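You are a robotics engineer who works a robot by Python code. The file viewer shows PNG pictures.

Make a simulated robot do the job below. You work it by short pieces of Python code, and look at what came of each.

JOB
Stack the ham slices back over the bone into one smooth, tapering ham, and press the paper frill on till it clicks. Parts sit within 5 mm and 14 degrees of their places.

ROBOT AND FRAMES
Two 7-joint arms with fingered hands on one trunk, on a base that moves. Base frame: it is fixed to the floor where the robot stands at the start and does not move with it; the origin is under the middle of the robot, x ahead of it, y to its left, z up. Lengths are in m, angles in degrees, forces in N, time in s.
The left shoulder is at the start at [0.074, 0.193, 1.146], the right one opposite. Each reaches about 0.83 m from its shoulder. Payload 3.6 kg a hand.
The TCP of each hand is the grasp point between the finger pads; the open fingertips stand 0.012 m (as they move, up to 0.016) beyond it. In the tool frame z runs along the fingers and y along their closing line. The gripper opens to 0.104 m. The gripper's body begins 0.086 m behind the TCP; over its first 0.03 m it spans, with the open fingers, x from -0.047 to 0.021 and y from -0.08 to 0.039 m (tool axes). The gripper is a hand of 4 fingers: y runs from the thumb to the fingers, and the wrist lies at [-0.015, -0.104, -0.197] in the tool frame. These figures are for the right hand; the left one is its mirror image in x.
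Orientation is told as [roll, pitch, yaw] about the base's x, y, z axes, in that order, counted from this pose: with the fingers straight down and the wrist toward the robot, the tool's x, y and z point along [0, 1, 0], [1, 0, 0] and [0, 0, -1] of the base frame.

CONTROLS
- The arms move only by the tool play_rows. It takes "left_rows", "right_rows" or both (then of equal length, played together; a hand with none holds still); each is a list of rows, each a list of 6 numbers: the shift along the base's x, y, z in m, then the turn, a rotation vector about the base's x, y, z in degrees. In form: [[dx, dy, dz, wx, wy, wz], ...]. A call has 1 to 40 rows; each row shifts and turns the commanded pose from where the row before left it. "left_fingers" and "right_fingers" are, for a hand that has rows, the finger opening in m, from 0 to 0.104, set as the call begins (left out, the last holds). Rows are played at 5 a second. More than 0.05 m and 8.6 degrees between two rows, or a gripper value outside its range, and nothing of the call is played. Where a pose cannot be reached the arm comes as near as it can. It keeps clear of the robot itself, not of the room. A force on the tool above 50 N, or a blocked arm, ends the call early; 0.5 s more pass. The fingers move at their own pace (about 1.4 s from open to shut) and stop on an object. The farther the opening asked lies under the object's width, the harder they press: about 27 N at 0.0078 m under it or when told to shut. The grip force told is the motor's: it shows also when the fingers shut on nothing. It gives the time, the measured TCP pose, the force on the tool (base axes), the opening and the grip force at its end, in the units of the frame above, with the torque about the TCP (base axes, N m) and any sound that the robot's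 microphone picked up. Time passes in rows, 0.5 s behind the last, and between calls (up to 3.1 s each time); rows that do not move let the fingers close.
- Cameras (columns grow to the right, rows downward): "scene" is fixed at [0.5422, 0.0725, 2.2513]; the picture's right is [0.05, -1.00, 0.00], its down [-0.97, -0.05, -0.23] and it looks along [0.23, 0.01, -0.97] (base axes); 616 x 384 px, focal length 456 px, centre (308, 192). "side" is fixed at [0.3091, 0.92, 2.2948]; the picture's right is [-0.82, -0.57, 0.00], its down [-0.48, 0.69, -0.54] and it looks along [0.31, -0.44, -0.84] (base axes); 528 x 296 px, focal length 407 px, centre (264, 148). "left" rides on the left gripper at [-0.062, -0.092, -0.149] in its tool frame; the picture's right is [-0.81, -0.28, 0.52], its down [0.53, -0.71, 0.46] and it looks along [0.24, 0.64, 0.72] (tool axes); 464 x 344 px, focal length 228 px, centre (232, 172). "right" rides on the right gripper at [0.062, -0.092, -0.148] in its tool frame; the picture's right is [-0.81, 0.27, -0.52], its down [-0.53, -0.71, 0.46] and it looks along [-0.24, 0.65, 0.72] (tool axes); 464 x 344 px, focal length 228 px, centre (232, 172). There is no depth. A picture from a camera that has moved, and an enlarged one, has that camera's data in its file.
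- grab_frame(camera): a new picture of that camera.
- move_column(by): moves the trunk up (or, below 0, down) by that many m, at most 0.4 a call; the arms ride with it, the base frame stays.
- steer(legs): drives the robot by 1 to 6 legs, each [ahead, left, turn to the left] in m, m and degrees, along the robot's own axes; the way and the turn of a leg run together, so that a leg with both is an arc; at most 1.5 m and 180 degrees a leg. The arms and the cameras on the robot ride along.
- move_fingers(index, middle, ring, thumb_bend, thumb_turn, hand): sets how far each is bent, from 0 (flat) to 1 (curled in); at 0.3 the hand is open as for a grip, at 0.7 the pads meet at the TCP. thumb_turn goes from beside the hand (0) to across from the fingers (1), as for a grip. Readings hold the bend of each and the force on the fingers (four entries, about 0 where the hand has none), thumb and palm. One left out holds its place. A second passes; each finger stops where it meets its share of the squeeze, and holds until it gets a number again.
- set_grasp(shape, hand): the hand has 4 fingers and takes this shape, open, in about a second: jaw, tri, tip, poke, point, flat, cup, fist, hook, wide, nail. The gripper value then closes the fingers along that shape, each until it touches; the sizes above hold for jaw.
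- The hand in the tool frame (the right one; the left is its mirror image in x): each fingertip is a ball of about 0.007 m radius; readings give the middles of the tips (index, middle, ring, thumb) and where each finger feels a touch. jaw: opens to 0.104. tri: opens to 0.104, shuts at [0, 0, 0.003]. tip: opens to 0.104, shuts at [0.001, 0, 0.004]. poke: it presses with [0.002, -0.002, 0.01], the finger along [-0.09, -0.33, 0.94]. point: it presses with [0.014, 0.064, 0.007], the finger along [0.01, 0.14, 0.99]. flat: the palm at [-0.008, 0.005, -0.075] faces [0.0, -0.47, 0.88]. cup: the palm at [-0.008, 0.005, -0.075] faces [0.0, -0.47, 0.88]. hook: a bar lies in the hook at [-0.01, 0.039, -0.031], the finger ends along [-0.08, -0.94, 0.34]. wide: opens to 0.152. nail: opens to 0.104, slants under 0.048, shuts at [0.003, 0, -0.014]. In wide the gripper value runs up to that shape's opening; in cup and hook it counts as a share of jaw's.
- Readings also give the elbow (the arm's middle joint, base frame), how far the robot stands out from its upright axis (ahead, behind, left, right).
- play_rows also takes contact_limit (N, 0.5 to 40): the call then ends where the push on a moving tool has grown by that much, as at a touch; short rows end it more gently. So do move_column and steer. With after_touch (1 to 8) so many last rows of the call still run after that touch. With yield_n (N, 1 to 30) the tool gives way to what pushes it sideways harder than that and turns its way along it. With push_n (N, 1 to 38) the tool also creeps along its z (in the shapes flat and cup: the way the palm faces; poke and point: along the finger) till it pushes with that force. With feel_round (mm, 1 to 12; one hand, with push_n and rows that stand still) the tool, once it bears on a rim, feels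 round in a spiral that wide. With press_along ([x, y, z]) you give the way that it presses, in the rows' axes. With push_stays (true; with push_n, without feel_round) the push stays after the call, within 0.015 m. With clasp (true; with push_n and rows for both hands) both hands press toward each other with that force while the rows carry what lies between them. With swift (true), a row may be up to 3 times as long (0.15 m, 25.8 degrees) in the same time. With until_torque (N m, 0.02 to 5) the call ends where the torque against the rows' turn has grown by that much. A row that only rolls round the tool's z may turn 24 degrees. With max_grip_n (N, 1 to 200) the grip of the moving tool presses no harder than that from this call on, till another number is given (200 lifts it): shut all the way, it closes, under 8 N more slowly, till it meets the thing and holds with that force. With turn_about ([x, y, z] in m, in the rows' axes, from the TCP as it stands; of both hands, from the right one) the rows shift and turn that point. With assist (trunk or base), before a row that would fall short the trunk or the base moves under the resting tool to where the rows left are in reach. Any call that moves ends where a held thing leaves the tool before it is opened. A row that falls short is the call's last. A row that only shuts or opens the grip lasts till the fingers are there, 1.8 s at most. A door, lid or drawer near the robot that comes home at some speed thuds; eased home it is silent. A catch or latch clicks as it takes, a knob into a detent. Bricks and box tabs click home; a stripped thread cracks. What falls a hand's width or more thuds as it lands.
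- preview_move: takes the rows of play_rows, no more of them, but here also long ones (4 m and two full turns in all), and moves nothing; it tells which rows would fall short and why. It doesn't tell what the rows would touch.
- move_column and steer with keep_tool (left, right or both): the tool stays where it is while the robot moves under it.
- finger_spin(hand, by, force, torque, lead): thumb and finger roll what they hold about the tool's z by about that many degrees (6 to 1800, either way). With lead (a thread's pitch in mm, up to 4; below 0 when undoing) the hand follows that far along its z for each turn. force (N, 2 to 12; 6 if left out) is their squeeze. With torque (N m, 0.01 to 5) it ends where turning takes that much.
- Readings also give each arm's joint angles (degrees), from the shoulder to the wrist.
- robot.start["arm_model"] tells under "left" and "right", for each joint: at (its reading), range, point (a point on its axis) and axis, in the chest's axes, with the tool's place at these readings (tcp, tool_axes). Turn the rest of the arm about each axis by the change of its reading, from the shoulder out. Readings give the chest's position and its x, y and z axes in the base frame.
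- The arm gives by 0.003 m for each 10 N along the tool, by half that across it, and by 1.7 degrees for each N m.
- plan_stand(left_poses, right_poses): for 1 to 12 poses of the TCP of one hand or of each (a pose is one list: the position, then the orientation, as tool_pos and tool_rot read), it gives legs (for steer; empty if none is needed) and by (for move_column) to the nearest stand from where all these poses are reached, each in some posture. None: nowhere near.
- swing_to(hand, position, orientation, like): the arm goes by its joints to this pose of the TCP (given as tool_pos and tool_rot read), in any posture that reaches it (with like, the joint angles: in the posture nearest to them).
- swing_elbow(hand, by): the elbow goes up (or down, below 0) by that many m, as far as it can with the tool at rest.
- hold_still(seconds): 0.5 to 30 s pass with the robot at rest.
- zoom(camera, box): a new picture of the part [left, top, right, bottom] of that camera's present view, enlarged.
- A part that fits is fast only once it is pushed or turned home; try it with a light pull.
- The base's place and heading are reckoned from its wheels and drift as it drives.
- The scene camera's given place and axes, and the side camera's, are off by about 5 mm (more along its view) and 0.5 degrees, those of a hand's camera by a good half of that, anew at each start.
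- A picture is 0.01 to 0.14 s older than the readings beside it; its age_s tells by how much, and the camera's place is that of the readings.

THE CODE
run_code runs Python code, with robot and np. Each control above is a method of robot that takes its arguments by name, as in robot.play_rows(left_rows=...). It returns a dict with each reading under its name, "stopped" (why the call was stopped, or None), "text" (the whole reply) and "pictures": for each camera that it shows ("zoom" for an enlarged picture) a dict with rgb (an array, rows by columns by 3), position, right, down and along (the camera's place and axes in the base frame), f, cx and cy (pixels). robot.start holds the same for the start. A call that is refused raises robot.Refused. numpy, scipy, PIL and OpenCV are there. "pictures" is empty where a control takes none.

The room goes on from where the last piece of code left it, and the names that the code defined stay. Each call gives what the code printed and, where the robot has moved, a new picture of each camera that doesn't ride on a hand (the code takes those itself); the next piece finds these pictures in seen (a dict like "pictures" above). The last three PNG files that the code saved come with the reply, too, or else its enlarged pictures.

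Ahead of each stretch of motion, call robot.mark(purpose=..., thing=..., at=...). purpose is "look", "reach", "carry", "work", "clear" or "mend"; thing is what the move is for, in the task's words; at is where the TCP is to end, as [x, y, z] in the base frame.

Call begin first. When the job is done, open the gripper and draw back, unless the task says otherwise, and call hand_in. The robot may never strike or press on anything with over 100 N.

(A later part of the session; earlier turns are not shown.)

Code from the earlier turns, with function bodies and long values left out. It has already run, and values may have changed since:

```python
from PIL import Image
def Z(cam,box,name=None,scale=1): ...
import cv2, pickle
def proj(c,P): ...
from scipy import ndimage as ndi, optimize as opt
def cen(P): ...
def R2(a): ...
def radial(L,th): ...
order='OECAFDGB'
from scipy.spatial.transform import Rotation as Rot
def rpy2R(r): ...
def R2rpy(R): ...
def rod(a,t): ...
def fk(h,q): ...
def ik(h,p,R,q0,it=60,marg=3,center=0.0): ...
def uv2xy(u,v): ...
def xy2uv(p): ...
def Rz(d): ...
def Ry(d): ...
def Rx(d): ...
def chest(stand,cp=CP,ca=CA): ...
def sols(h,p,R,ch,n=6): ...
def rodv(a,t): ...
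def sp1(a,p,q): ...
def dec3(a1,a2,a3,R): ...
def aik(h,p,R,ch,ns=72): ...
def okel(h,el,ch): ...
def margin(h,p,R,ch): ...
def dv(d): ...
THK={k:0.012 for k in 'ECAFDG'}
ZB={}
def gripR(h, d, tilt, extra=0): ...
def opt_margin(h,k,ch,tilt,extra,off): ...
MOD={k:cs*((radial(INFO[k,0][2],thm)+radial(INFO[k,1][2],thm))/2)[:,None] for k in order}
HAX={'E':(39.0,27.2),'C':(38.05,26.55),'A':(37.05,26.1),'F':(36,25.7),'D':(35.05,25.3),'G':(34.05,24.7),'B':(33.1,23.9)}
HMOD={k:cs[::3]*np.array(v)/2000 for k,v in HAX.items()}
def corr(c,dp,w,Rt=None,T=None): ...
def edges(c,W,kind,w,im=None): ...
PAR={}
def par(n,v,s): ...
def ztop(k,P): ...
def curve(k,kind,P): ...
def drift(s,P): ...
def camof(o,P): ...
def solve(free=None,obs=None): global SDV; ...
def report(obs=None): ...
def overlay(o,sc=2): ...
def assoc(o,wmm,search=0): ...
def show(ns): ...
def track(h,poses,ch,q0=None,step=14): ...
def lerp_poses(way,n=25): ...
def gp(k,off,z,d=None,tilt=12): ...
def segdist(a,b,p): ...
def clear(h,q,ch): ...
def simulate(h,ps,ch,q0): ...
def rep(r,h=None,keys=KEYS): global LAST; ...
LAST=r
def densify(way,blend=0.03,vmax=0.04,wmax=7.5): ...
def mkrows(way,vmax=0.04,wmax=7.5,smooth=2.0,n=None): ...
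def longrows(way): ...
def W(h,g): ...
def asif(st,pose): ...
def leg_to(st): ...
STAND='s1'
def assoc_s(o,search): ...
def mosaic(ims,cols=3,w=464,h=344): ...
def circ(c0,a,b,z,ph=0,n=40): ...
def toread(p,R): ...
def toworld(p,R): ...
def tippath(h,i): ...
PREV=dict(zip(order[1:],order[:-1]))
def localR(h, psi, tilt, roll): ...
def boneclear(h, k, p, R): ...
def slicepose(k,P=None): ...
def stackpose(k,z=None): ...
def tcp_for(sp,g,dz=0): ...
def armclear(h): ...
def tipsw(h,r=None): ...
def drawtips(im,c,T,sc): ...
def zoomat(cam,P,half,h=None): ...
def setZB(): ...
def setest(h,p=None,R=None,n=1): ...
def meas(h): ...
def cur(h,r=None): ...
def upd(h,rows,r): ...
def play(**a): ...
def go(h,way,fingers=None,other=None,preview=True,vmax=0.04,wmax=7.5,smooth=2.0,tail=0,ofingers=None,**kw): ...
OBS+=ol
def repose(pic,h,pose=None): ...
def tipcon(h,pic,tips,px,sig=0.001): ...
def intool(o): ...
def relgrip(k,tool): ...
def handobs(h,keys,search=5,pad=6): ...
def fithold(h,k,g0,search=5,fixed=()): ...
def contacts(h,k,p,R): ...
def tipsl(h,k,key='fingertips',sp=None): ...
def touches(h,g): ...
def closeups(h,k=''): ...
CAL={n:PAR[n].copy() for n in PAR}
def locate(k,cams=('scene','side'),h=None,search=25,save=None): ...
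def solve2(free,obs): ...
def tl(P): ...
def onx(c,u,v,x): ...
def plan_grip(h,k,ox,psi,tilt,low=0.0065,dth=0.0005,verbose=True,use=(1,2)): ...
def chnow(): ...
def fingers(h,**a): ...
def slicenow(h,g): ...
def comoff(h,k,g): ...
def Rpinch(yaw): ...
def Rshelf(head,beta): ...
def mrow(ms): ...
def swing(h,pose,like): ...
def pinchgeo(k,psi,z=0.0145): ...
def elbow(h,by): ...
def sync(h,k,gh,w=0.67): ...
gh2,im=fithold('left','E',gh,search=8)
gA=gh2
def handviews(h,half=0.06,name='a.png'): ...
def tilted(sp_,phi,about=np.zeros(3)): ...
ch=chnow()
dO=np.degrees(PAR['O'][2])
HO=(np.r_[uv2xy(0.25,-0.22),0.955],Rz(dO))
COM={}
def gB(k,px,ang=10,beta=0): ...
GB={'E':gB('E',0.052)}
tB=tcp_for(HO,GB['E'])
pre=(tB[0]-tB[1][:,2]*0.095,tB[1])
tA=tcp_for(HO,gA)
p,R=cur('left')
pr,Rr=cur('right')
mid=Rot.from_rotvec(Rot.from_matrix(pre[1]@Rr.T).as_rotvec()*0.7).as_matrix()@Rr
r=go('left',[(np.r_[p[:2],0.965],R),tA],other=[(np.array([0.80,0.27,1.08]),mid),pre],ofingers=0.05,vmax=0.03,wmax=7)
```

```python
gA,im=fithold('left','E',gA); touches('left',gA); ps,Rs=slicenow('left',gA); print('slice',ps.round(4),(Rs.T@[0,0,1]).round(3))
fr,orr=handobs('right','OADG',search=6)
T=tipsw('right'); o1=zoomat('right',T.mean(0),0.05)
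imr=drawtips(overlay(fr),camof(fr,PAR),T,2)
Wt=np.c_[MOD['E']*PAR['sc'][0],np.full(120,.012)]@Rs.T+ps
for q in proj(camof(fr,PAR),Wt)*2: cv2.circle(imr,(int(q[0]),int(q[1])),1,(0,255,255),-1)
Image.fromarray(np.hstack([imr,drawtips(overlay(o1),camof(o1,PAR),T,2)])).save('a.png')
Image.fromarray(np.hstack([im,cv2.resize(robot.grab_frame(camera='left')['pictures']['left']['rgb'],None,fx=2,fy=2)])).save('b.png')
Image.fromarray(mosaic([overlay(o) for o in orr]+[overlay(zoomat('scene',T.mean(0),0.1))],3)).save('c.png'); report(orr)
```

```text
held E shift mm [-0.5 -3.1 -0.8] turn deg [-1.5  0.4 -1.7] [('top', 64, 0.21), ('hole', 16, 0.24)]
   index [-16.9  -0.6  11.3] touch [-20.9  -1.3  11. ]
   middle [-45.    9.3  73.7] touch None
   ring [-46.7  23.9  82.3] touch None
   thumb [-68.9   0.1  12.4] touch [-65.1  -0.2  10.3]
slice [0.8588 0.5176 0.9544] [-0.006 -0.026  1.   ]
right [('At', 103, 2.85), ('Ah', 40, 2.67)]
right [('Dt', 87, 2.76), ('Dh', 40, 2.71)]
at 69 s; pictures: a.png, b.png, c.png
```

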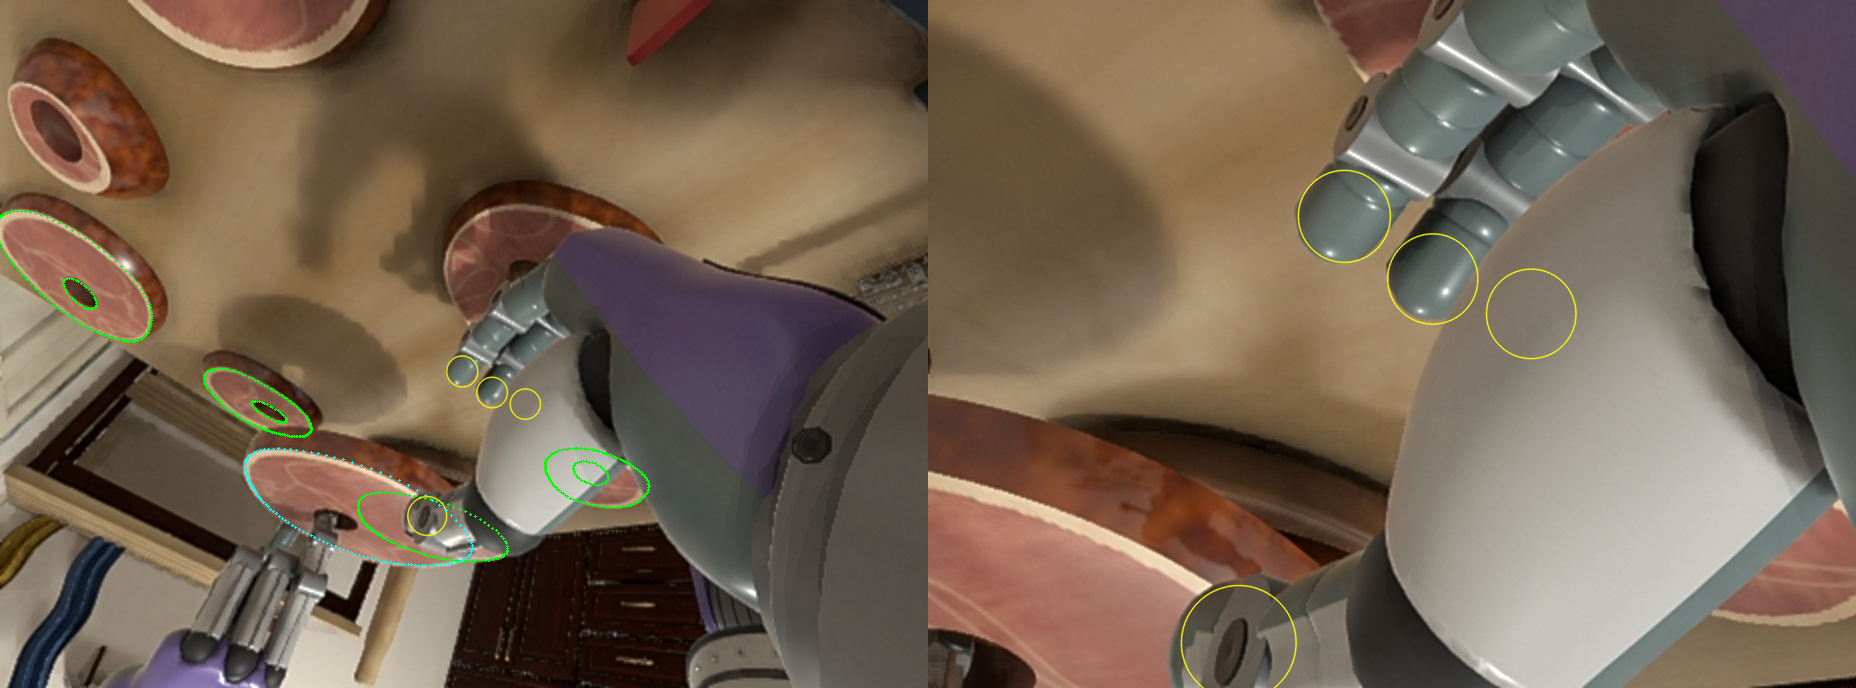

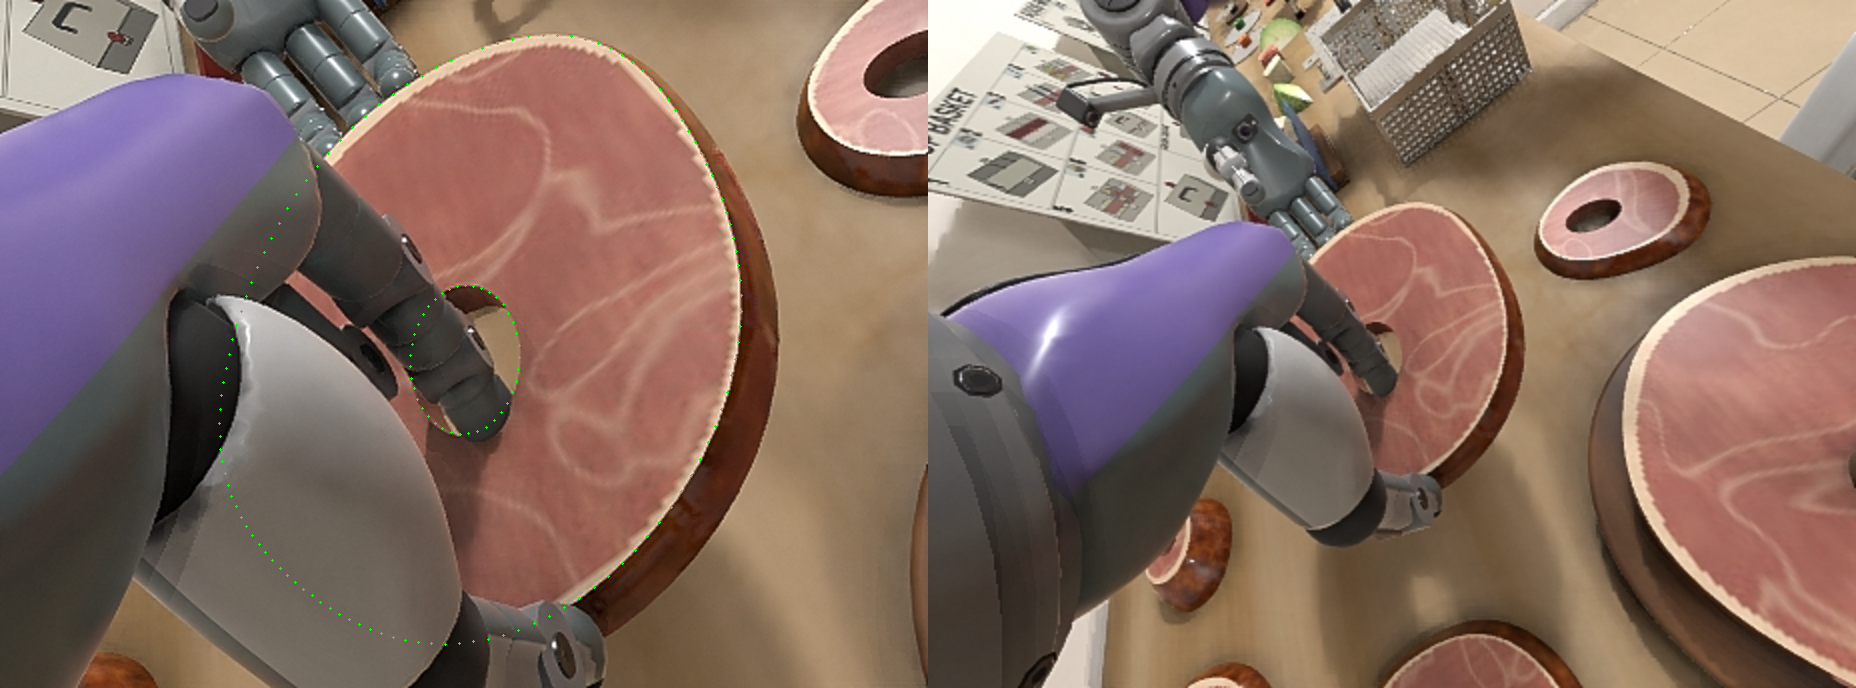

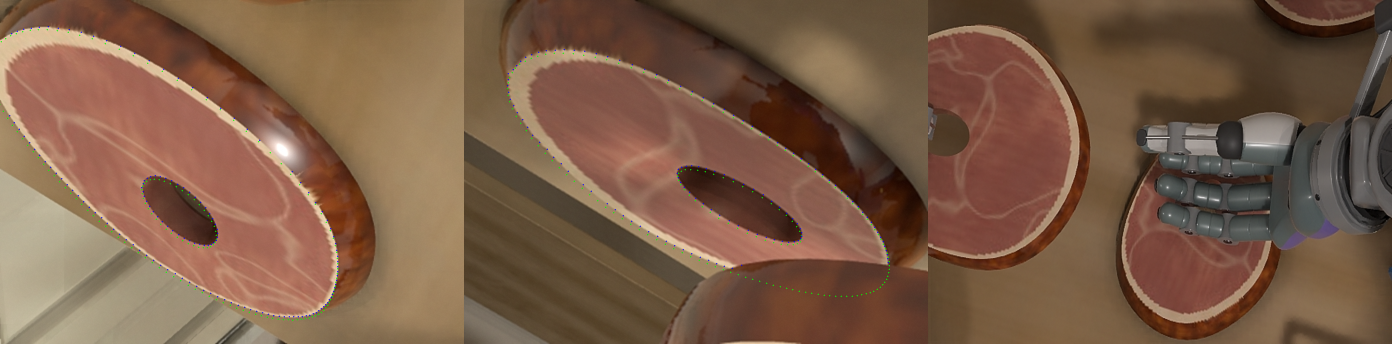

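```python
def retire(k,pose):
    n=k.lower(); 
    while n in PAR: n+="'"
    MOD[n]=MOD[k];HMOD[n]=HMOD[k];par(n,pose,[.05,.05,.2]); PAR[n]=np.array(pose)
    for o in OBS:
        o['m']=[((n if m[0]==k else m[0]),)+m[1:] for m in o['m']]; o['keys']=[n if x==k else x for x in o['keys']]
retire('E',CAL['E']); retire('F',CAL['F'])
OBS+=orr
tipcon('right',o1['pic'],LAST['right_fingertips'][:2],np.array([[1342-928,215],[1432-928,275]])/2)
calfree=lambda:[n for n in PAR if n not in('E','F')]
solve(free=calfree())
for o in orr: assoc(o,1.0)
solve(free=calfree()); report(orr); show(['left','right','zt','sc','s1','O',fr['nu']]); setZB()
toolR=toworld(*cur('right')); gA,_=fithold('left','E',gA); ps,Rs=slicenow('left',gA)
g0=(Rs.T@(toolR[0]-ps),Rs.T@toolR[1]); g1,im=fithold('right','E',g0); Image.fromarray(im).save('a.png')
```

```text
right [('At', 104, 0.26), ('Ah', 40, 0.23)]
right [('Dt', 85, 0.28), ('Dh', 40, 0.21)]
left [ 0.0005  0.0023  0.001   0.0044 -0.0024  0.002 ] +- [0.0005 0.0005 0.0006 0.001  0.0009 0.0017]
right [-0.0006  0.0005 -0.0025 -0.0005  0.0034 -0.0007] +- [0.0006 0.0006 0.0008 0.0011 0.0012 0.0015]
zt [0.8713] +- [0.0006]
sc [1.0041] +- [0.0018]
s1 [-0.0022 -0.0056 -0.0081] +- [0.0013 0.0014 0.0016]
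O [ 0.7531  0.6654 -1.7773] +- [0.0013 0.0014 0.0064]
nu5 [-0.0001 -0.0001 -0.0001  0.0013 -0.0012  0.0009] +- [0.0005 0.0005 0.0005 0.0012 0.0012 0.0014]
held E shift mm [-0.3 -0.1  0.4] turn deg [ 0.1  0.  -0. ] [('top', 63, 0.23), ('hole', 16, 0.25)]
held E shift mm [-1.3 -0.1  0.8] turn deg [-0.6  0.1  0.4] [('top', 85, 0.23), ('hole', 31, 0.03)]
at 69 s; pictures: a.png
```

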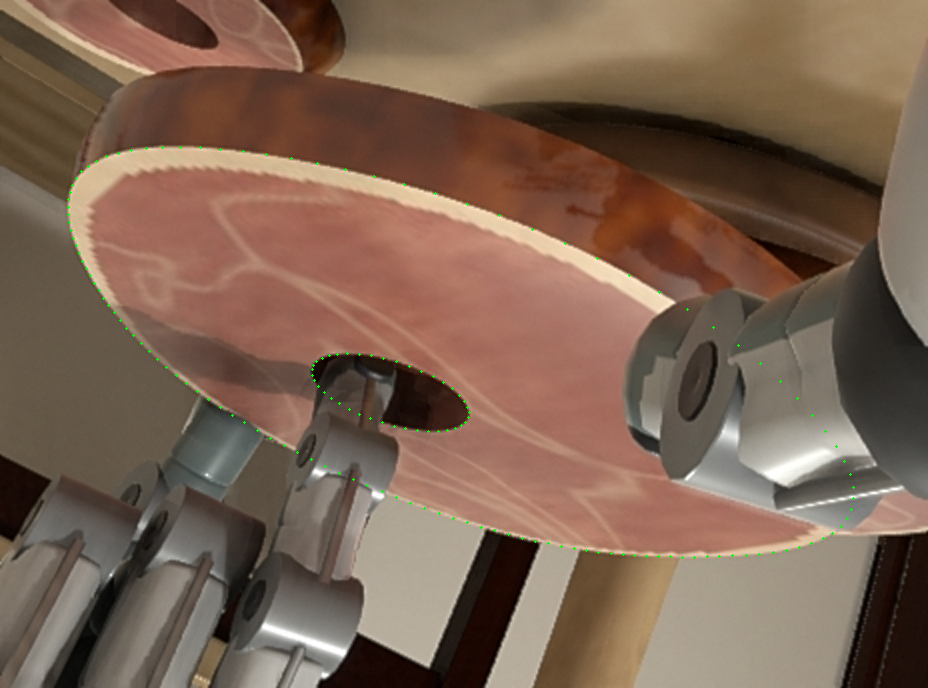

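```python
spn=slicenow('right',g1); tB=tcp_for(spn,GB['E'])
robot.mark(purpose='reach',thing='largest ham slice',at=tB[0].tolist())
r=go('right',[(tB[0]-tB[1][:,2]*0.06,tB[1]),tB],fingers=0.032,vmax=0.02,smooth=1.5)
g2,im=fithold('right','E',GB['E']); touches('right',g2); print(r['left_contact_force'],r['left_finger forces']); Image.fromarray(im).save('a.png')
```

```text
t 70.4 stopped: None
right tool_pos [0.8593, 0.4697, 0.9608]; tool_rot [-110.7, 88.0, 156.7]; contact_force [1.0, -1.0, -0.8]; ft_torque [0.03, 0.01, 0.0]; gripper_width 0.0311; grasp_force 0.0; bend [0.57, 0.58, 0.58, 0.58, 1.0]; finger forces [0.1, 0.0, 0.0, 0.0, 0.1, 0.0]; fingertips [[0.006, 0.0234, 0.0035], [-0.011, 0.0233, 0.0043], [-0.0272, 0.0236, 0.0], [-0.0005, -0.0239, 0.003]]; joint angles [89.7, 31.7, -89.0, 90.3, -59.0, 48.6, -67.4]; elbow [0.6126, 0.0992, 1.1275]
base [0.4106, 0.512, -17.2] chest [0.4445, 0.4996, 1.2381] {'left_touch': [[-0.0014, 0.0213, 0.0041], None, None, [-0.0017, -0.022, 0.0054]], "right joints allow a turn about the tool's z of": [80.0, -60.0]}
7 rows; reading off target mm [ 1.5 -0.2 -0.1] deg [-0.06  0.02  0.09] arm-bone 0.327
held E shift mm [3.4 2.1 2. ] turn deg [-0.5 -0.5  0.4] [('top', 76, 0.28), ('hole', 17, 0.23)]
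   index [ 46.   12.3 -19.7] touch None
   middle [ 48.   -4.6 -19.8] touch None
   ring [ 54.9 -19.9 -20.3] touch None
   thumb [48.   5.5 27.5] touch None
[1.1, -0.5, -1.7] [18.3, 0.1, 0.0, 0.0, 16.7, 0.0]
at 70 s; pictures: scene, side, a.png
```

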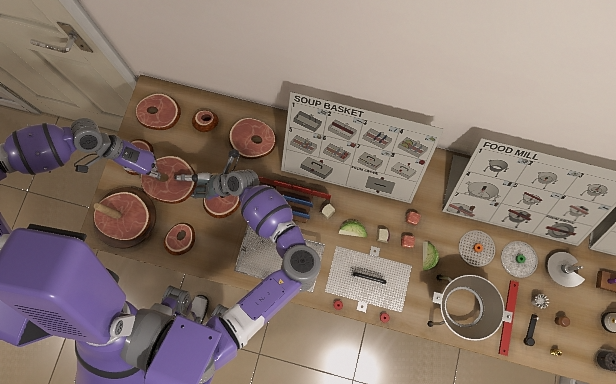

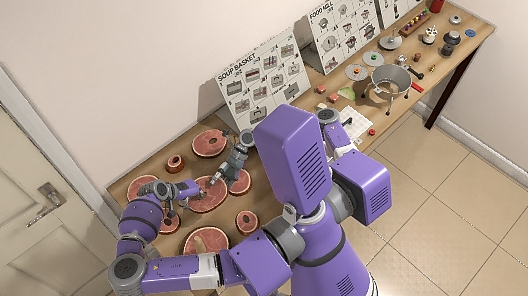

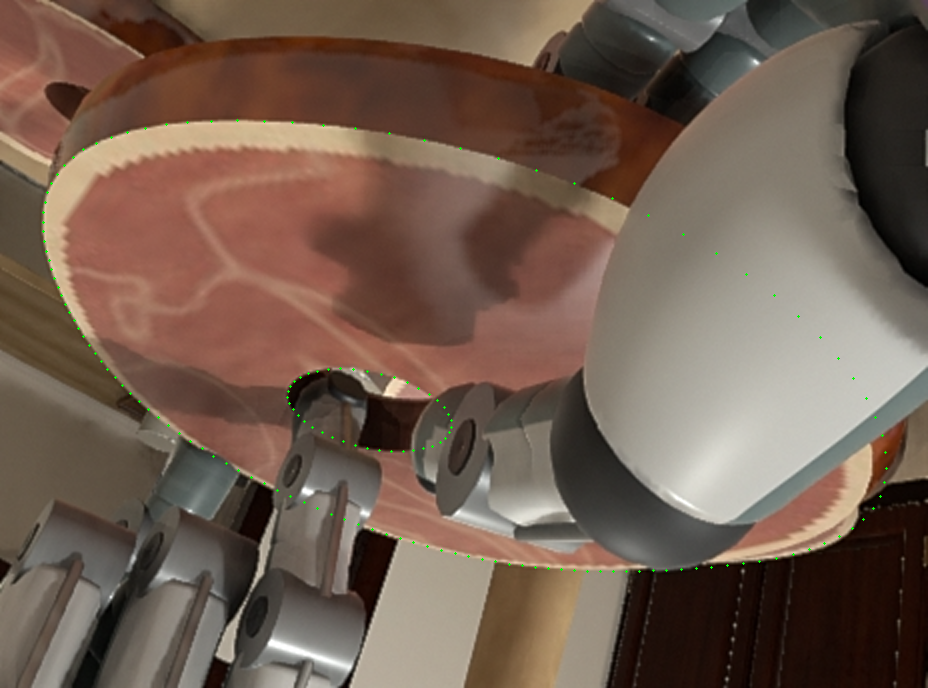

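```python
r=play(right_rows=[[0]*6]*6,right_fingers=0.0,max_grip_n=25)
print('left',r['left_contact_force'],r['left_ft_torque'],r['left_finger forces'])
gA2,im=fithold('left','E',gA); ps,Rs=slicenow('left',gA2); toolR=toworld(*cur('right')); g0=(Rs.T@(toolR[0]-ps),Rs.T@toolR[1]); print(g0[0]-GB['E'][0]); touches('right',g0)
g2,im2=fithold('right','E',g0,search=2); Image.fromarray(np.hstack([im,im2])).save('a.png')
```

```text
t 72.8 stopped: None
right tool_pos [0.8593, 0.4696, 0.9608]; tool_rot [-110.3, 88.1, 157.2]; contact_force [0.0, 1.1, 0.2]; ft_torque [-0.03, -0.07, 0.02]; gripper_width 0.0044; grasp_force 25.6; bend [0.68, 0.7, 0.71, 0.65, 1.0]; finger forces [14.9, 7.0, 1.9, 0.0, 22.8, 0.0]; fingertips [[0.0033, 0.009, 0.0035], [-0.0114, 0.0071, 0.0041], [-0.0268, 0.0047, -0.0002], [0.0018, -0.0115, 0.0022]]; joint angles [89.7, 31.7, -89.1, 90.4, -59.1, 48.5, -67.4]; elbow [0.6126, 0.0992, 1.1275]
base [0.4106, 0.512, -17.2] chest [0.4444, 0.4996, 1.2381] {'left_mean force': [0.11, -0.27, -1.64], 'left_touch': [[-0.0023, 0.0213, 0.0036], None, None, [-0.0018, -0.0219, 0.0039]], 'right_mean force': [-0.15, 0.28, -0.15], 'right_touch': [[0.004, 0.0057, 0.0041], [-0.0099, 0.0031, 0.0045], [-0.0267, 0.0004, 0.0], [0.0011, -0.0068, 0.0018]], "right joints allow a turn about the tool's z of": [80.0, -60.0]}
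left [0.9, -1.1, -1.6] [0.04, 0.01, 0.02] [19.0, 0.0, 0.0, 0.0, 16.1, 0.1]
held E shift mm [ 0.1 -0.8  0.8] turn deg [-10.9  -1.3   2.6] [('top', 60, 0.17), ('hole', 22, 0.42)]
[-0.00085751 -0.00229115 -0.00002636]
   index [49.  11.4 -2.3] touch [48.4 11.4  1.1]
   middle [50.4 -3.4 -3.1] touch [49.9 -2.7  1.1]
   ring [ 56.8 -18.2  -3.6] touch [ 56.7 -18.9   0.7]
   thumb [50.9  6.3 17.6] touch [51.3  6.6 12.9]
held E shift mm [-0.6 -0.   1.8] turn deg [-0.3  0.1  0.2] [('top', 90, 0.22), ('hole', 25, 0.24)]
at 73 s; pictures: scene, side, a.png
```

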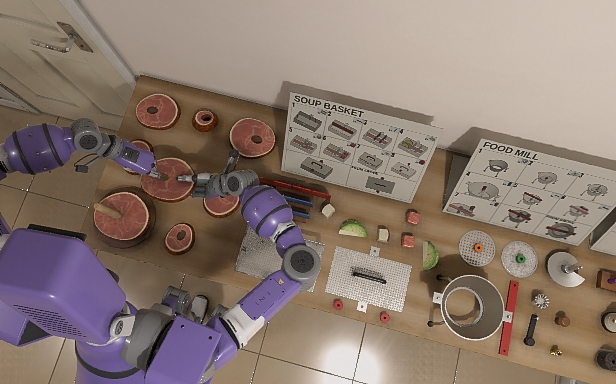

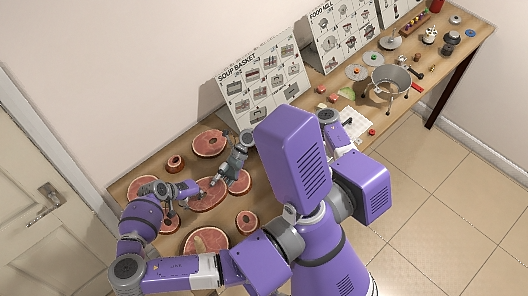

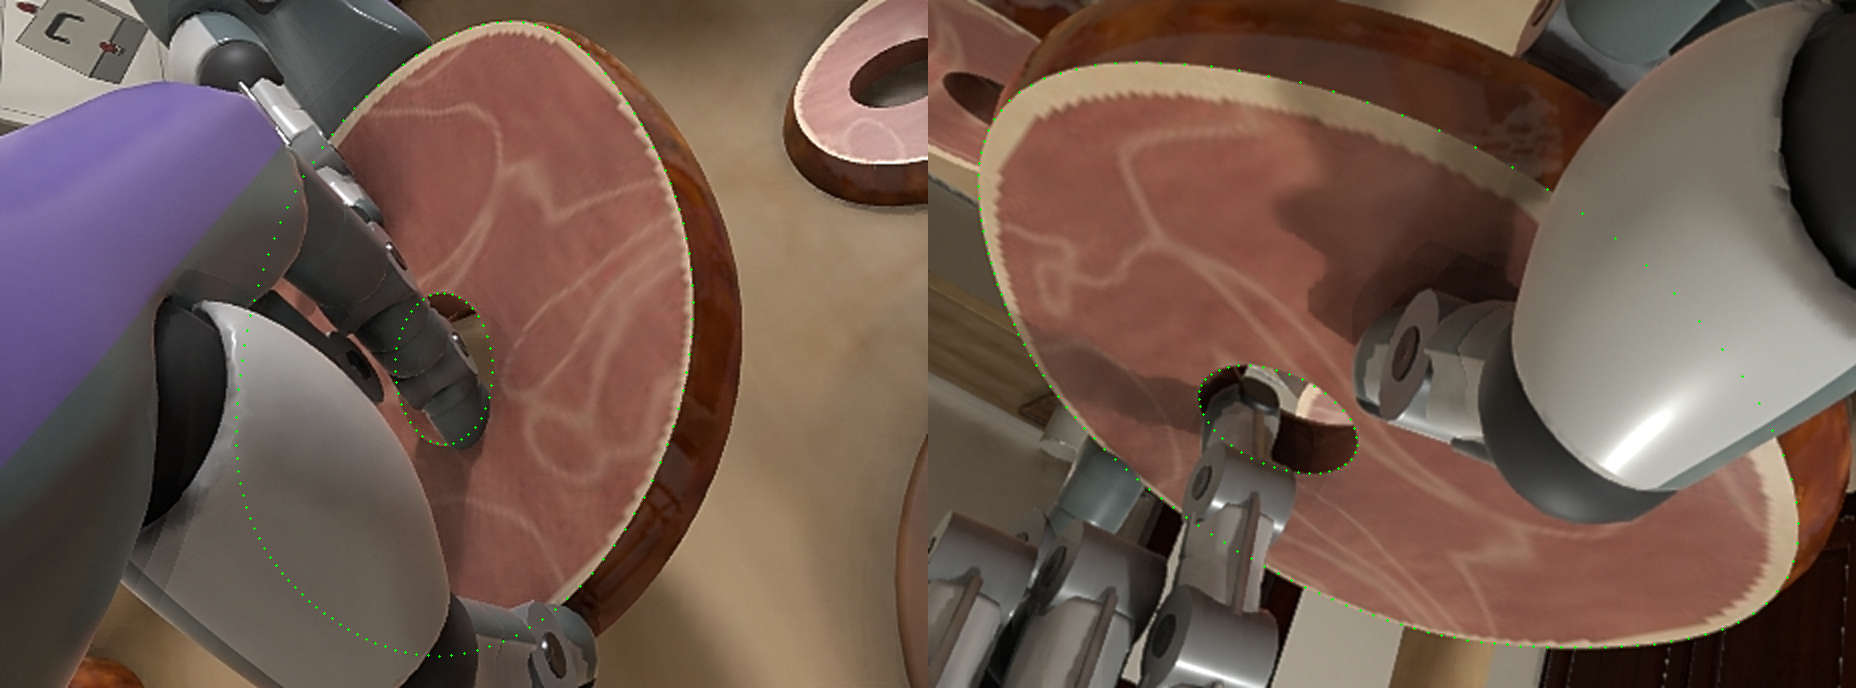

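```python
WAIT=(np.array([0.96,0.67,1.04]),Rpinch(-100))
robot.mark(purpose='clear',thing='largest ham slice',at=WAIT[0].tolist())
p,R=cur('left'); up=toread(ps,Rs)[1][:,2]
rows=[[0]*6]*2+mkrows([(p,R),(p+up*0.045,R),WAIT],vmax=0.03,smooth=1.5)
print(robot.preview_move(left_rows=rows)['text'].split('\n')[0])
r=play(left_rows=rows,left_fingers=0.056)
print('right',r['right_contact_force'],r['right_ft_torque'],r['right_finger forces'])
g3,im=fithold('right','E',g2,search=5); touches('right',g3); ps,Rs=slicenow('right',g3); print(ps,(Rs.T@[0,0,1]).round(3))
Image.fromarray(np.hstack([im,cv2.resize(robot.grab_frame(camera='left')['pictures']['left']['rgb'],None,fx=2,fy=2)])).save('a.png')
```

```text
every row is in reach
t 76.1 stopped: None
left tool_pos [0.9608, 0.6697, 1.0401]; tool_rot [-0.2, 0.0, -100.2]; contact_force [0.3, 0.2, -0.1]; ft_torque [0.0, 0.0, -0.01]; gripper_width 0.0569; grasp_force 0.1; bend [0.48, 0.93, 0.95, 0.48, 1.0]; finger forces [0.1, 0.0, 0.0, 0.0, 0.0, 0.1]; fingertips [[-0.0008, 0.0357, 0.004], [0.009, -0.004, -0.0475], [0.0249, -0.0073, -0.0558], [0.0008, -0.0363, 0.0032]]; joint angles [124.3, 67.8, -106.5, 84.5, 130.6, -73.1, -73.9]; elbow [0.7379, 0.9007, 1.2558]
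base [0.4106, 0.512, -17.2] chest [0.4447, 0.4983, 1.2406] {'right_touch': [[0.0033, 0.0048, 0.004], [-0.0095, 0.0028, 0.0053], [-0.0259, 0.0001, -0.0004], [-0.0019, -0.0078, 0.0024]], "left joints allow a turn about the tool's z of": [110.0, -220.0]}
right [0.0, -0.3, 0.2] [-0.05, 0.01, 0.05] [14.6, 7.6, 2.8, 0.0, 22.5, 0.0]
held E shift mm [ 0.8 -1.5 -3.8] turn deg [ 1.9 -3.8 -1. ] [('top', 98, 0.24), ('hole', 37, 0.21)]
   index [48.4 13.4 -3.9] touch [48.3 12.7  0.3]
   middle [50.3 -1.  -5.3] touch [48.9 -0.3  0.3]
   ring [ 56.5 -16.1  -4.8] touch [ 57.  -15.9  -0.1]
   thumb [52.1  5.6 15.7] touch [51.7  5.9 11.8]
[0.85607434 0.51778563 0.95418398] [ 0.08  -0.186  0.979]
at 76 s; pictures: scene, side, a.png
```

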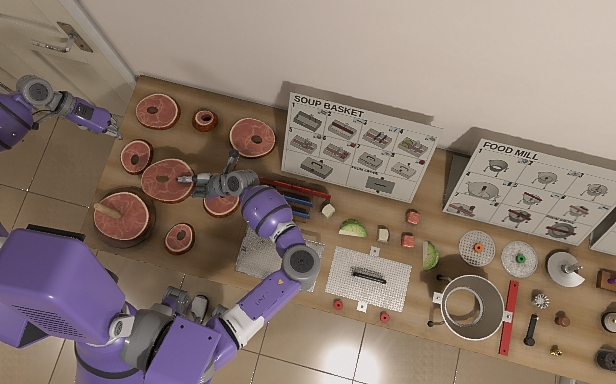

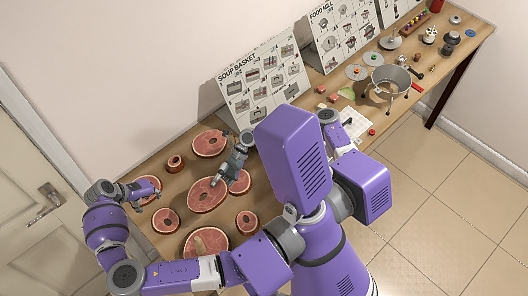

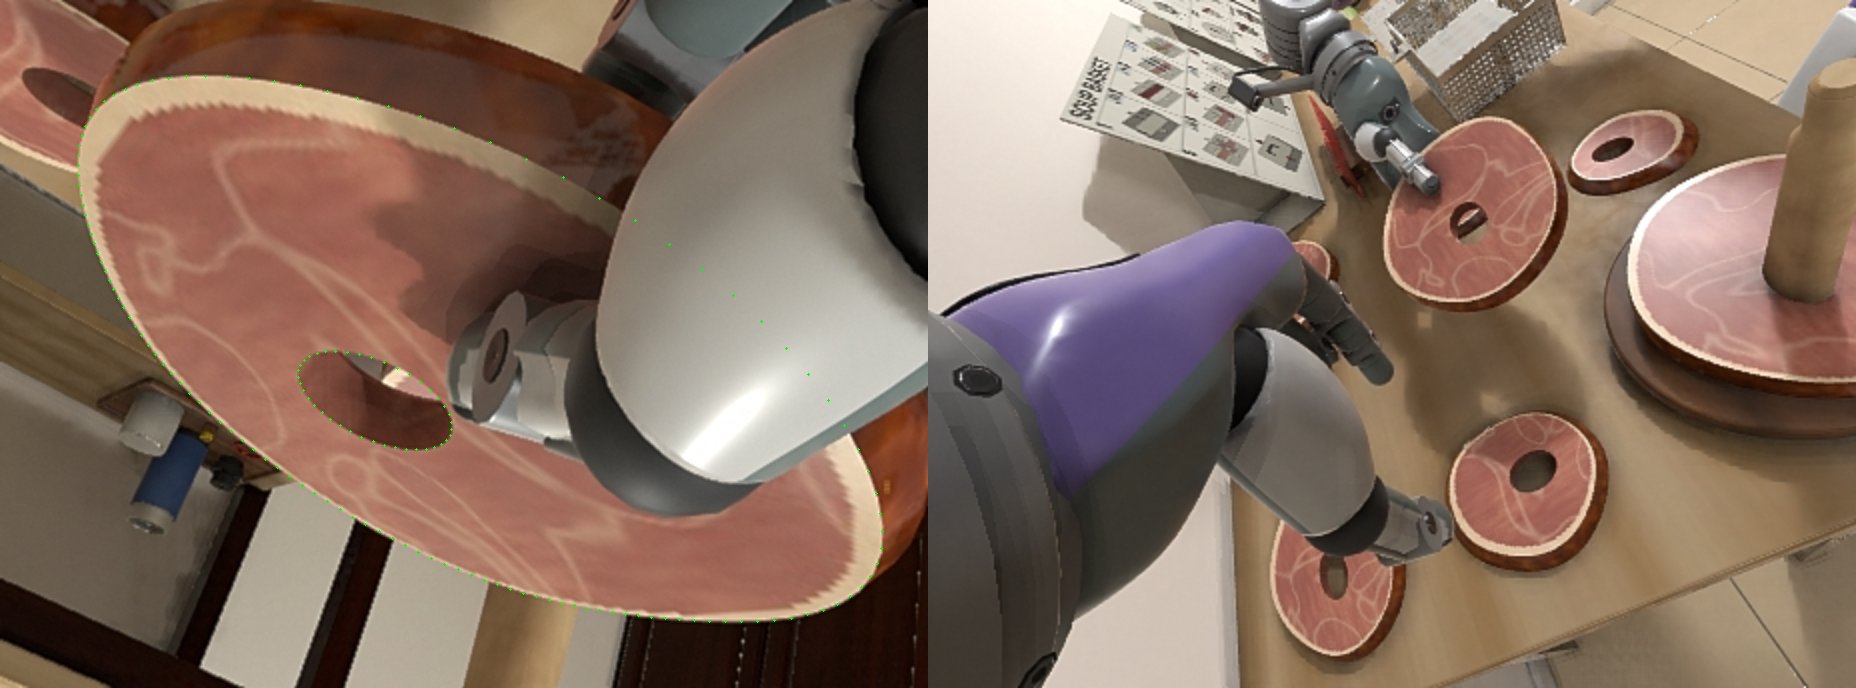

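```python
gE=g3; ZTIP=ztop('O',PAR)+0.1275; print(ZTIP)
tg=tcp_for(stackpose('E',ZTIP+0.010),gE); robot.mark(purpose='carry',thing='largest ham slice',at=tcp_for(stackpose('E',ZB['E']+0.015),gE)[0].tolist())
p,R=cur('right')
r=go('right',[(np.r_[p[:2]+0.15*(tg[0][:2]-p[:2]),tg[0][2]+0.012],tg[1]),(tg[0]+[0,0,0.008],tg[1]),tg],vmax=0.03,wmax=4)
def fitfree(k,pose,cams=('scene','side','left','right'),search=4,save='a.png'):
    L={'top':np.c_[MOD[k]*PAR['sc'][0],np.full(len(MOD[k]),THK[k])],'hole':np.c_[HMOD[k]*PAR['sc'][0],np.full(len(HMOD[k]),THK[k])]}
    ps,Rs=pose; Wp=lambda x,kind:L[kind]@(Rs@Rot.from_rotvec(x[3:]).as_matrix()).T+ps+x[:3]; x=np.zeros(6); Cs=[]
    for cn in cams:
        hand=cn in('left','right'); mk=lambda pic:camof(dict(cam=cn,pic=repose(pic,cn),Rt=cur(cn)[1],stand=STAND) if hand else dict(cam=cn,pic=pic),PAR)
        c=mk(robot.grab_frame(camera=cn)['pictures'][cn]); Wd=Wp(x,'top'); H_,W_=c['rgb'].shape[:2]
        if ((Wd-c['position'])@c['along']).min()<0.03: continue
        P=proj(c,Wd); box=[int(max(0,P[:,0].min()-8)),int(max(0,P[:,1].min()-8)),int(min(W_,P[:,0].max()+8)),int(min(H_,P[:,1].max()+8))]
        if box[2]-box[0]<15 or box[3]-box[1]<15: continue
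        c=mk(Z(cn,box)); c['pxmm']=c['f']/((ps-c['position'])@c['along'])/1000; c['nm']=cn; Cs.append(c)
    for w in (search,2,1.2,1):
        M=[(c,kind,*edges(c,Wp(x,kind),kind,max(2.5,w*c['pxmm']))) for c in Cs for kind in L]; M=[m for m in M if len(m[2])>8]
        x=opt.least_squares(lambda x:np.concatenate([((proj(c,Wp(x,kind)[i])-E)*N).sum(1)/c['pxmm'] for c,kind,i,E,N in M]+[x[:3]/.01,x[3:]/.1]),x,loss='cauchy',f_scale=0.4 if w<3 else 1,x_scale=[1e-3]*3+[.01]*3).x
    print('free',k,'shift',(x[:3]*1000).round(1),np.degrees(x[3:]).round(1),[(c['nm'],kind,len(i),round(float(np.median(abs(((proj(c,Wp(x,kind)[i])-E)*N).sum(1)))/c['pxmm']),2)) for c,kind,i,E,N in M])
    ims=[]
    for c in Cs:
        im=cv2.resize(c['rgb'],None,fx=2,fy=2,interpolation=cv2.INTER_CUBIC)
        for Wd,col in [(Wp(x,'top'),(0,255,0)),(Wp(x,'hole'),(0,255,0)),(circ(PAR['O'],.008,.008,ZTIP,n=20),(0,255,255))]:
            for q in proj(c,Wd)*2: cv2.circle(im,(int(q[0]),int(q[1])),2,col,-1)
        ims.append(cv2.resize(im,None,fx=560/im.shape[0],fy=560/im.shape[0],interpolation=cv2.INTER_AREA))
    ims=[np.pad(i[:560,:1000],((0,560-min(560,i.shape[0])),(0,max(0,1000-i.shape[1])),(0,0))) for i in ims]
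    if len(ims)%2: ims.append(np.zeros_like(ims[0]))
    if save: Image.fromarray(np.vstack([np.hstack(ims[i:i+2]) for i in range(0,len(ims),2)])).save(save)
    return ps+x[:3],Rs@Rot.from_rotvec(x[3:]).as_matrix()
def offs(pose,k):
    s0=stackpose(k); return 'off bone mm',((pose[0]-s0[0])@s0[1]*1000).round(1),'rot',np.degrees(Rot.from_matrix(s0[1].T@pose[1]).as_rotvec()).round(1)
gE,_=fithold('right','E',gE,search=3); pw=slicenow('right',gE); print(offs(pw,'E')); pf=fitfree('E',pw); print(offs(pf,'E'))
```

```text
1.0306348606354236
t 78.8 stopped: None
right tool_pos [0.7524, 0.6171, 1.045]; tool_rot [113.1, 79.8, 19.8]; contact_force [-0.3, -0.1, -2.5]; ft_torque [-0.08, -0.03, 0.0]; gripper_width 0.0038; grasp_force 25.3; bend [0.68, 0.69, 0.7, 0.66, 1.0]; finger forces [15.1, 6.7, 2.3, 0.1, 21.8, 0.1]; fingertips [[0.0064, 0.0092, 0.0036], [-0.0113, 0.008, 0.0037], [-0.028, 0.0067, 0.0006], [0.0002, -0.0124, 0.0018]]; joint angles [101.3, 22.8, -99.9, 123.3, -114.8, 26.7, -0.8]; elbow [0.6586, 0.1335, 1.1696]
base [0.4106, 0.512, -17.2] chest [0.4444, 0.4995, 1.2392] {'right_touch': [[0.0065, 0.0056, 0.0034], [-0.01, 0.0029, 0.0053], [-0.0264, 0.0011, -0.0002], [0.0002, -0.0084, 0.0023]], "right joints allow a turn about the tool's z of": [260.0, -40.0]}
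11 rows; reading off target mm [-0.2  0.8  0.1] deg [ 0.26  0.06 -0.14] arm-bone 0.201
held E shift mm [-0.5  2.1  0.5] turn deg [ 2.6  0.4 -0.4] [('top', 93, 0.24), ('hole', 39, 0.02)]
('off bone mm', array([ -0.6,   2. , 138. ]), 'rot', array([ 2.5,  0.5, -0.5]))
free E shift [-0.4  0.6 -0.3] [0.  0.1 0.3] [('scene', 'top', 100, 0.12), ('scene', 'hole', 39, 0.13), ('side', 'top', 114, 0.16), ('side', 'hole', 39, 0.16), ('left', 'top', 27, 0.59), ('right', 'top', 95, 0.09), ('right', 'hole', 39, 0.19)]
('off bone mm', array([ -1.1,   1.5, 137.8]), 'rot', array([ 2.5,  0.6, -0.2]))
at 79 s; pictures: scene, side, a.png
```

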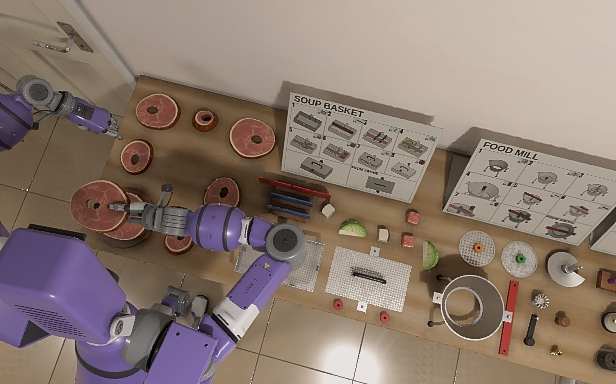

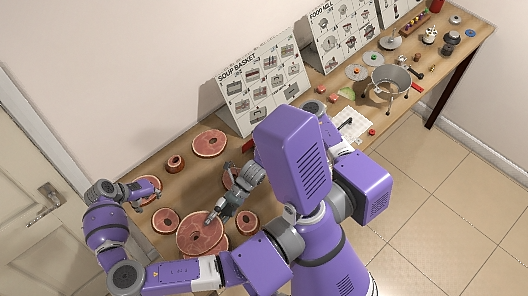

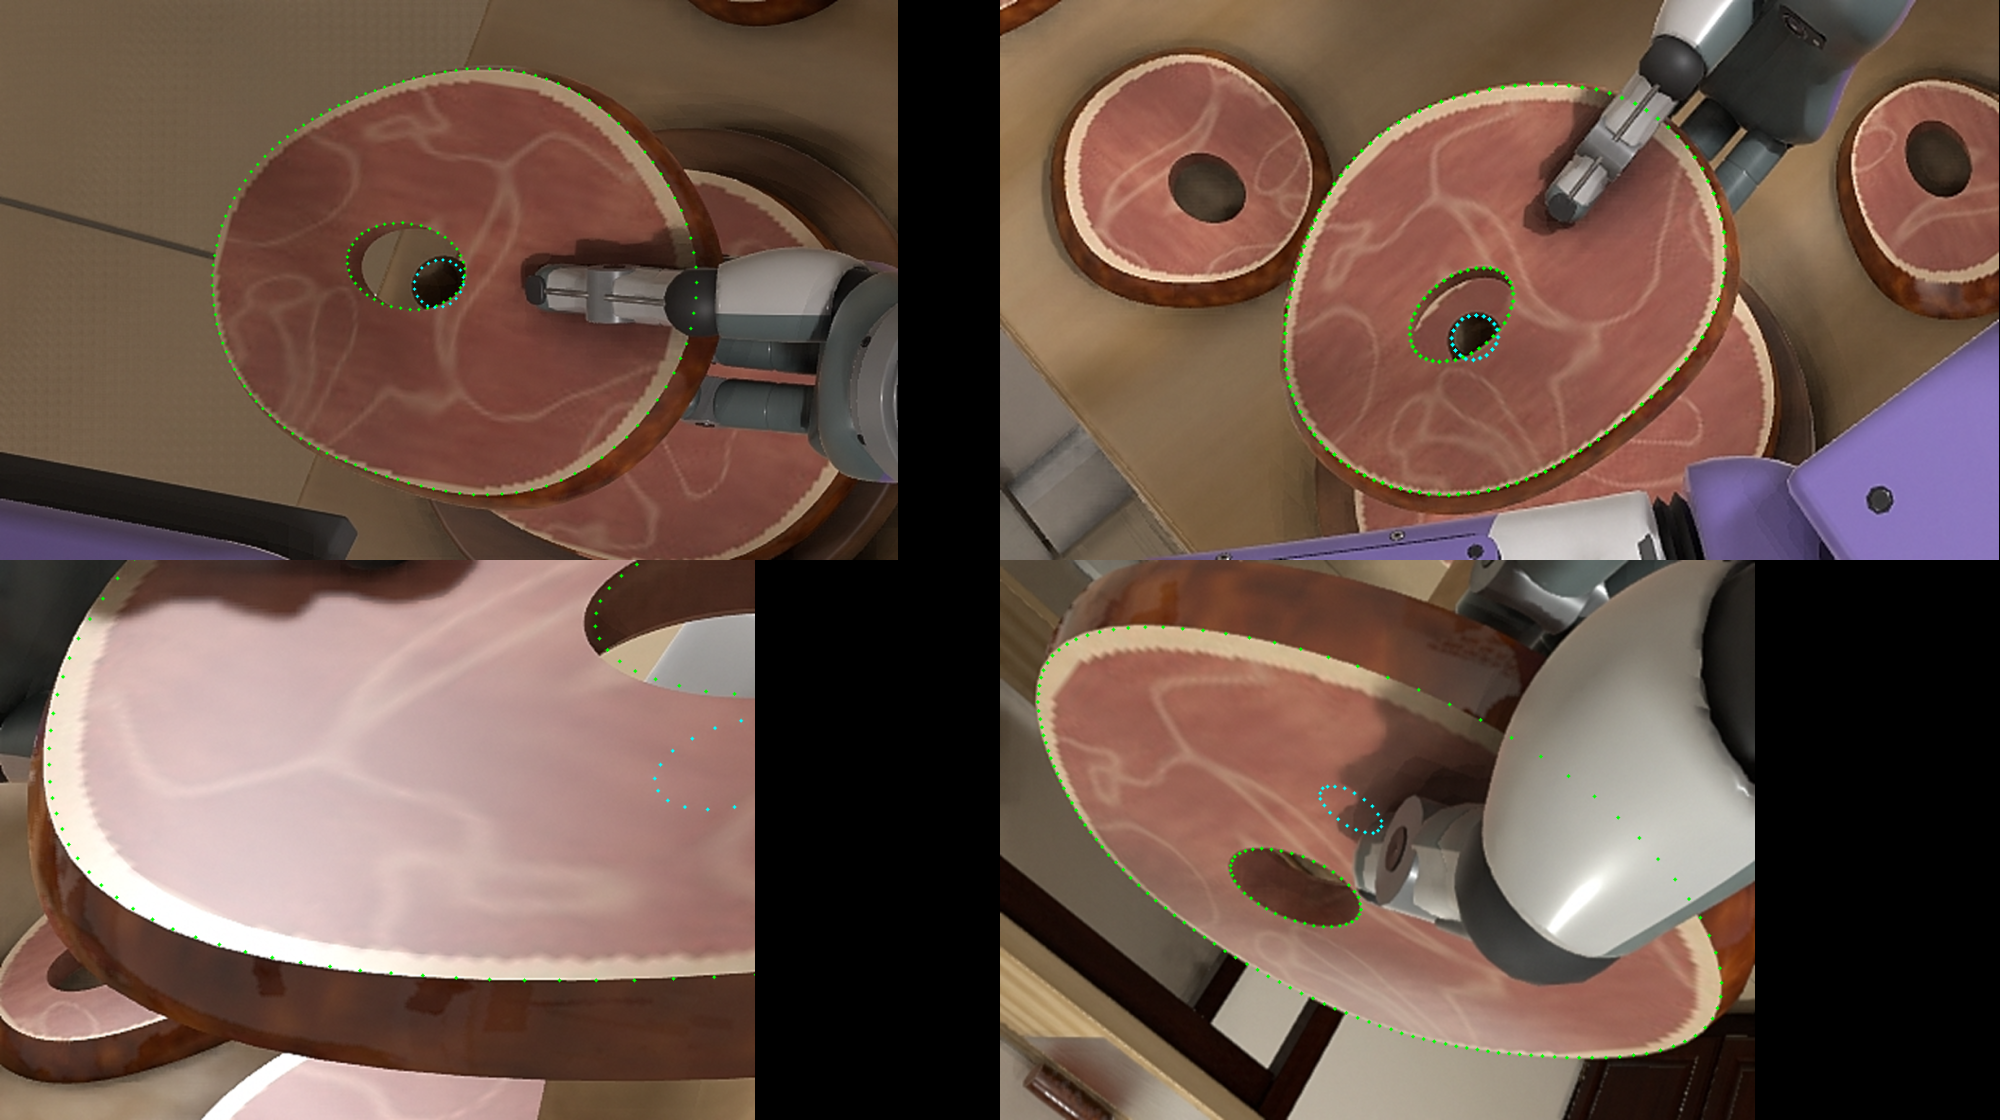

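```python
pf=fitfree('E',pf); print(offs(pf,'E'))
print({k:(np.round(v,4).tolist() if isinstance(v,(list,tuple,float)) and not any(x is None for x in (v if isinstance(v,(list,tuple)) else [])) else v) for k,v in LAST.items() if k.startswith('right') })
print(ZB,THK,HAX,COM)
print(gE)
touches('right',gE)
```

```text
free E shift [ 0. -0.  0.] [-0. -0. -0.] [('scene', 'top', 102, 0.12), ('scene', 'hole', 39, 0.13), ('side', 'top', 114, 0.16), ('side', 'hole', 38, 0.16), ('left', 'top', 30, 0.59), ('right', 'top', 95, 0.1), ('right', 'hole', 39, 0.17)]
('off bone mm', array([ -1.1,   1.5, 137.8]), 'rot', array([ 2.5,  0.6, -0.2]))
{'right_tool_pos': [0.7524, 0.6171, 1.045], 'right_tool_rot': [113.1, 79.8, 19.8], 'right_contact_force': [-0.3, -0.1, -2.5], 'right_ft_torque': [-0.08, -0.03, 0.0], 'right_gripper_width': 0.0038, 'right_grasp_force': 25.3, 'right_shape': 'jaw', 'right_bend': [0.68, 0.69, 0.7, 0.66, 1.0], 'right_finger forces': [15.1, 6.7, 2.3, 0.1, 21.8, 0.1], 'right_fingertips': [[0.0064, 0.0092, 0.0036], [-0.0113, 0.008, 0.0037], [-0.028, 0.0067, 0.0006], [0.0002, -0.0124, 0.0018]], 'right_touch': [[0.0065, 0.0056, 0.0034], [-0.01, 0.0029, 0.0053], [-0.0264, 0.0011, -0.0002], [0.0002, -0.0084, 0.0023]], 'right_joint angles': [101.3, 22.8, -99.9, 123.3, -114.8, 26.7, -0.8], 'right_elbow': [0.6586, 0.1335, 1.1696], "right joints allow a turn about the tool's z of": [260.0, -40.0]}
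{'E': np.float64(0.9031348606354237), 'C': np.float64(0.9151348606354237), 'A': np.float64(0.9271348606354237), 'F': np.float64(0.9391348606354237), 'D': np.float64(0.9511348606354237), 'G': np.float64(0.9631348606354238), 'B': np.float64(0.9751348606354238)} {'E': 0.012, 'C': 0.012, 'A': 0.012, 'F': 0.012, 'D': 0.012, 'G': 0.012, 'B': 0.026} {'E': (39.0, 27.2), 'C': (38.05, 26.55), 'A': (37.05, 26.1), 'F': (36, 25.7), 'D': (35.05, 25.3), 'G': (34.05, 24.7), 'B': (33.1, 23.9)} {'E': array([0.01899118, 0.00007255]), 'C': array([0.01798198, 0.00003671]), 'A': array([ 0.01683397, -0.00002975]), 'F': array([0.0155131 , 0.00006479]), 'D': array([0.01384536, 0.00012991]), 'G': array([0.01206021, 0.00012341]), 'B': array([0.00984934, 0.00021538])}
(array([0.05347513, 0.00787667, 0.00382735]), array([[-0.14429526, -0.08171819, -0.98615466],
       [ 0.98228607,  0.10857592, -0.1527264 ],
       [ 0.11955318, -0.99072368,  0.06460365]]))
   index [48.2 14.6 -4.3] touch [48.7 14.4 -0.7]
   middle [50.8 -2.9 -5.2] touch [49.5 -2.4  0.1]
   ring [ 56.4 -19.   -6.1] touch [ 57.4 -17.9  -0.4]
   thumb [52.7  6.5 16.3] touch [51.9  6.8 12.3]
at 79 s; pictures: a.png
```

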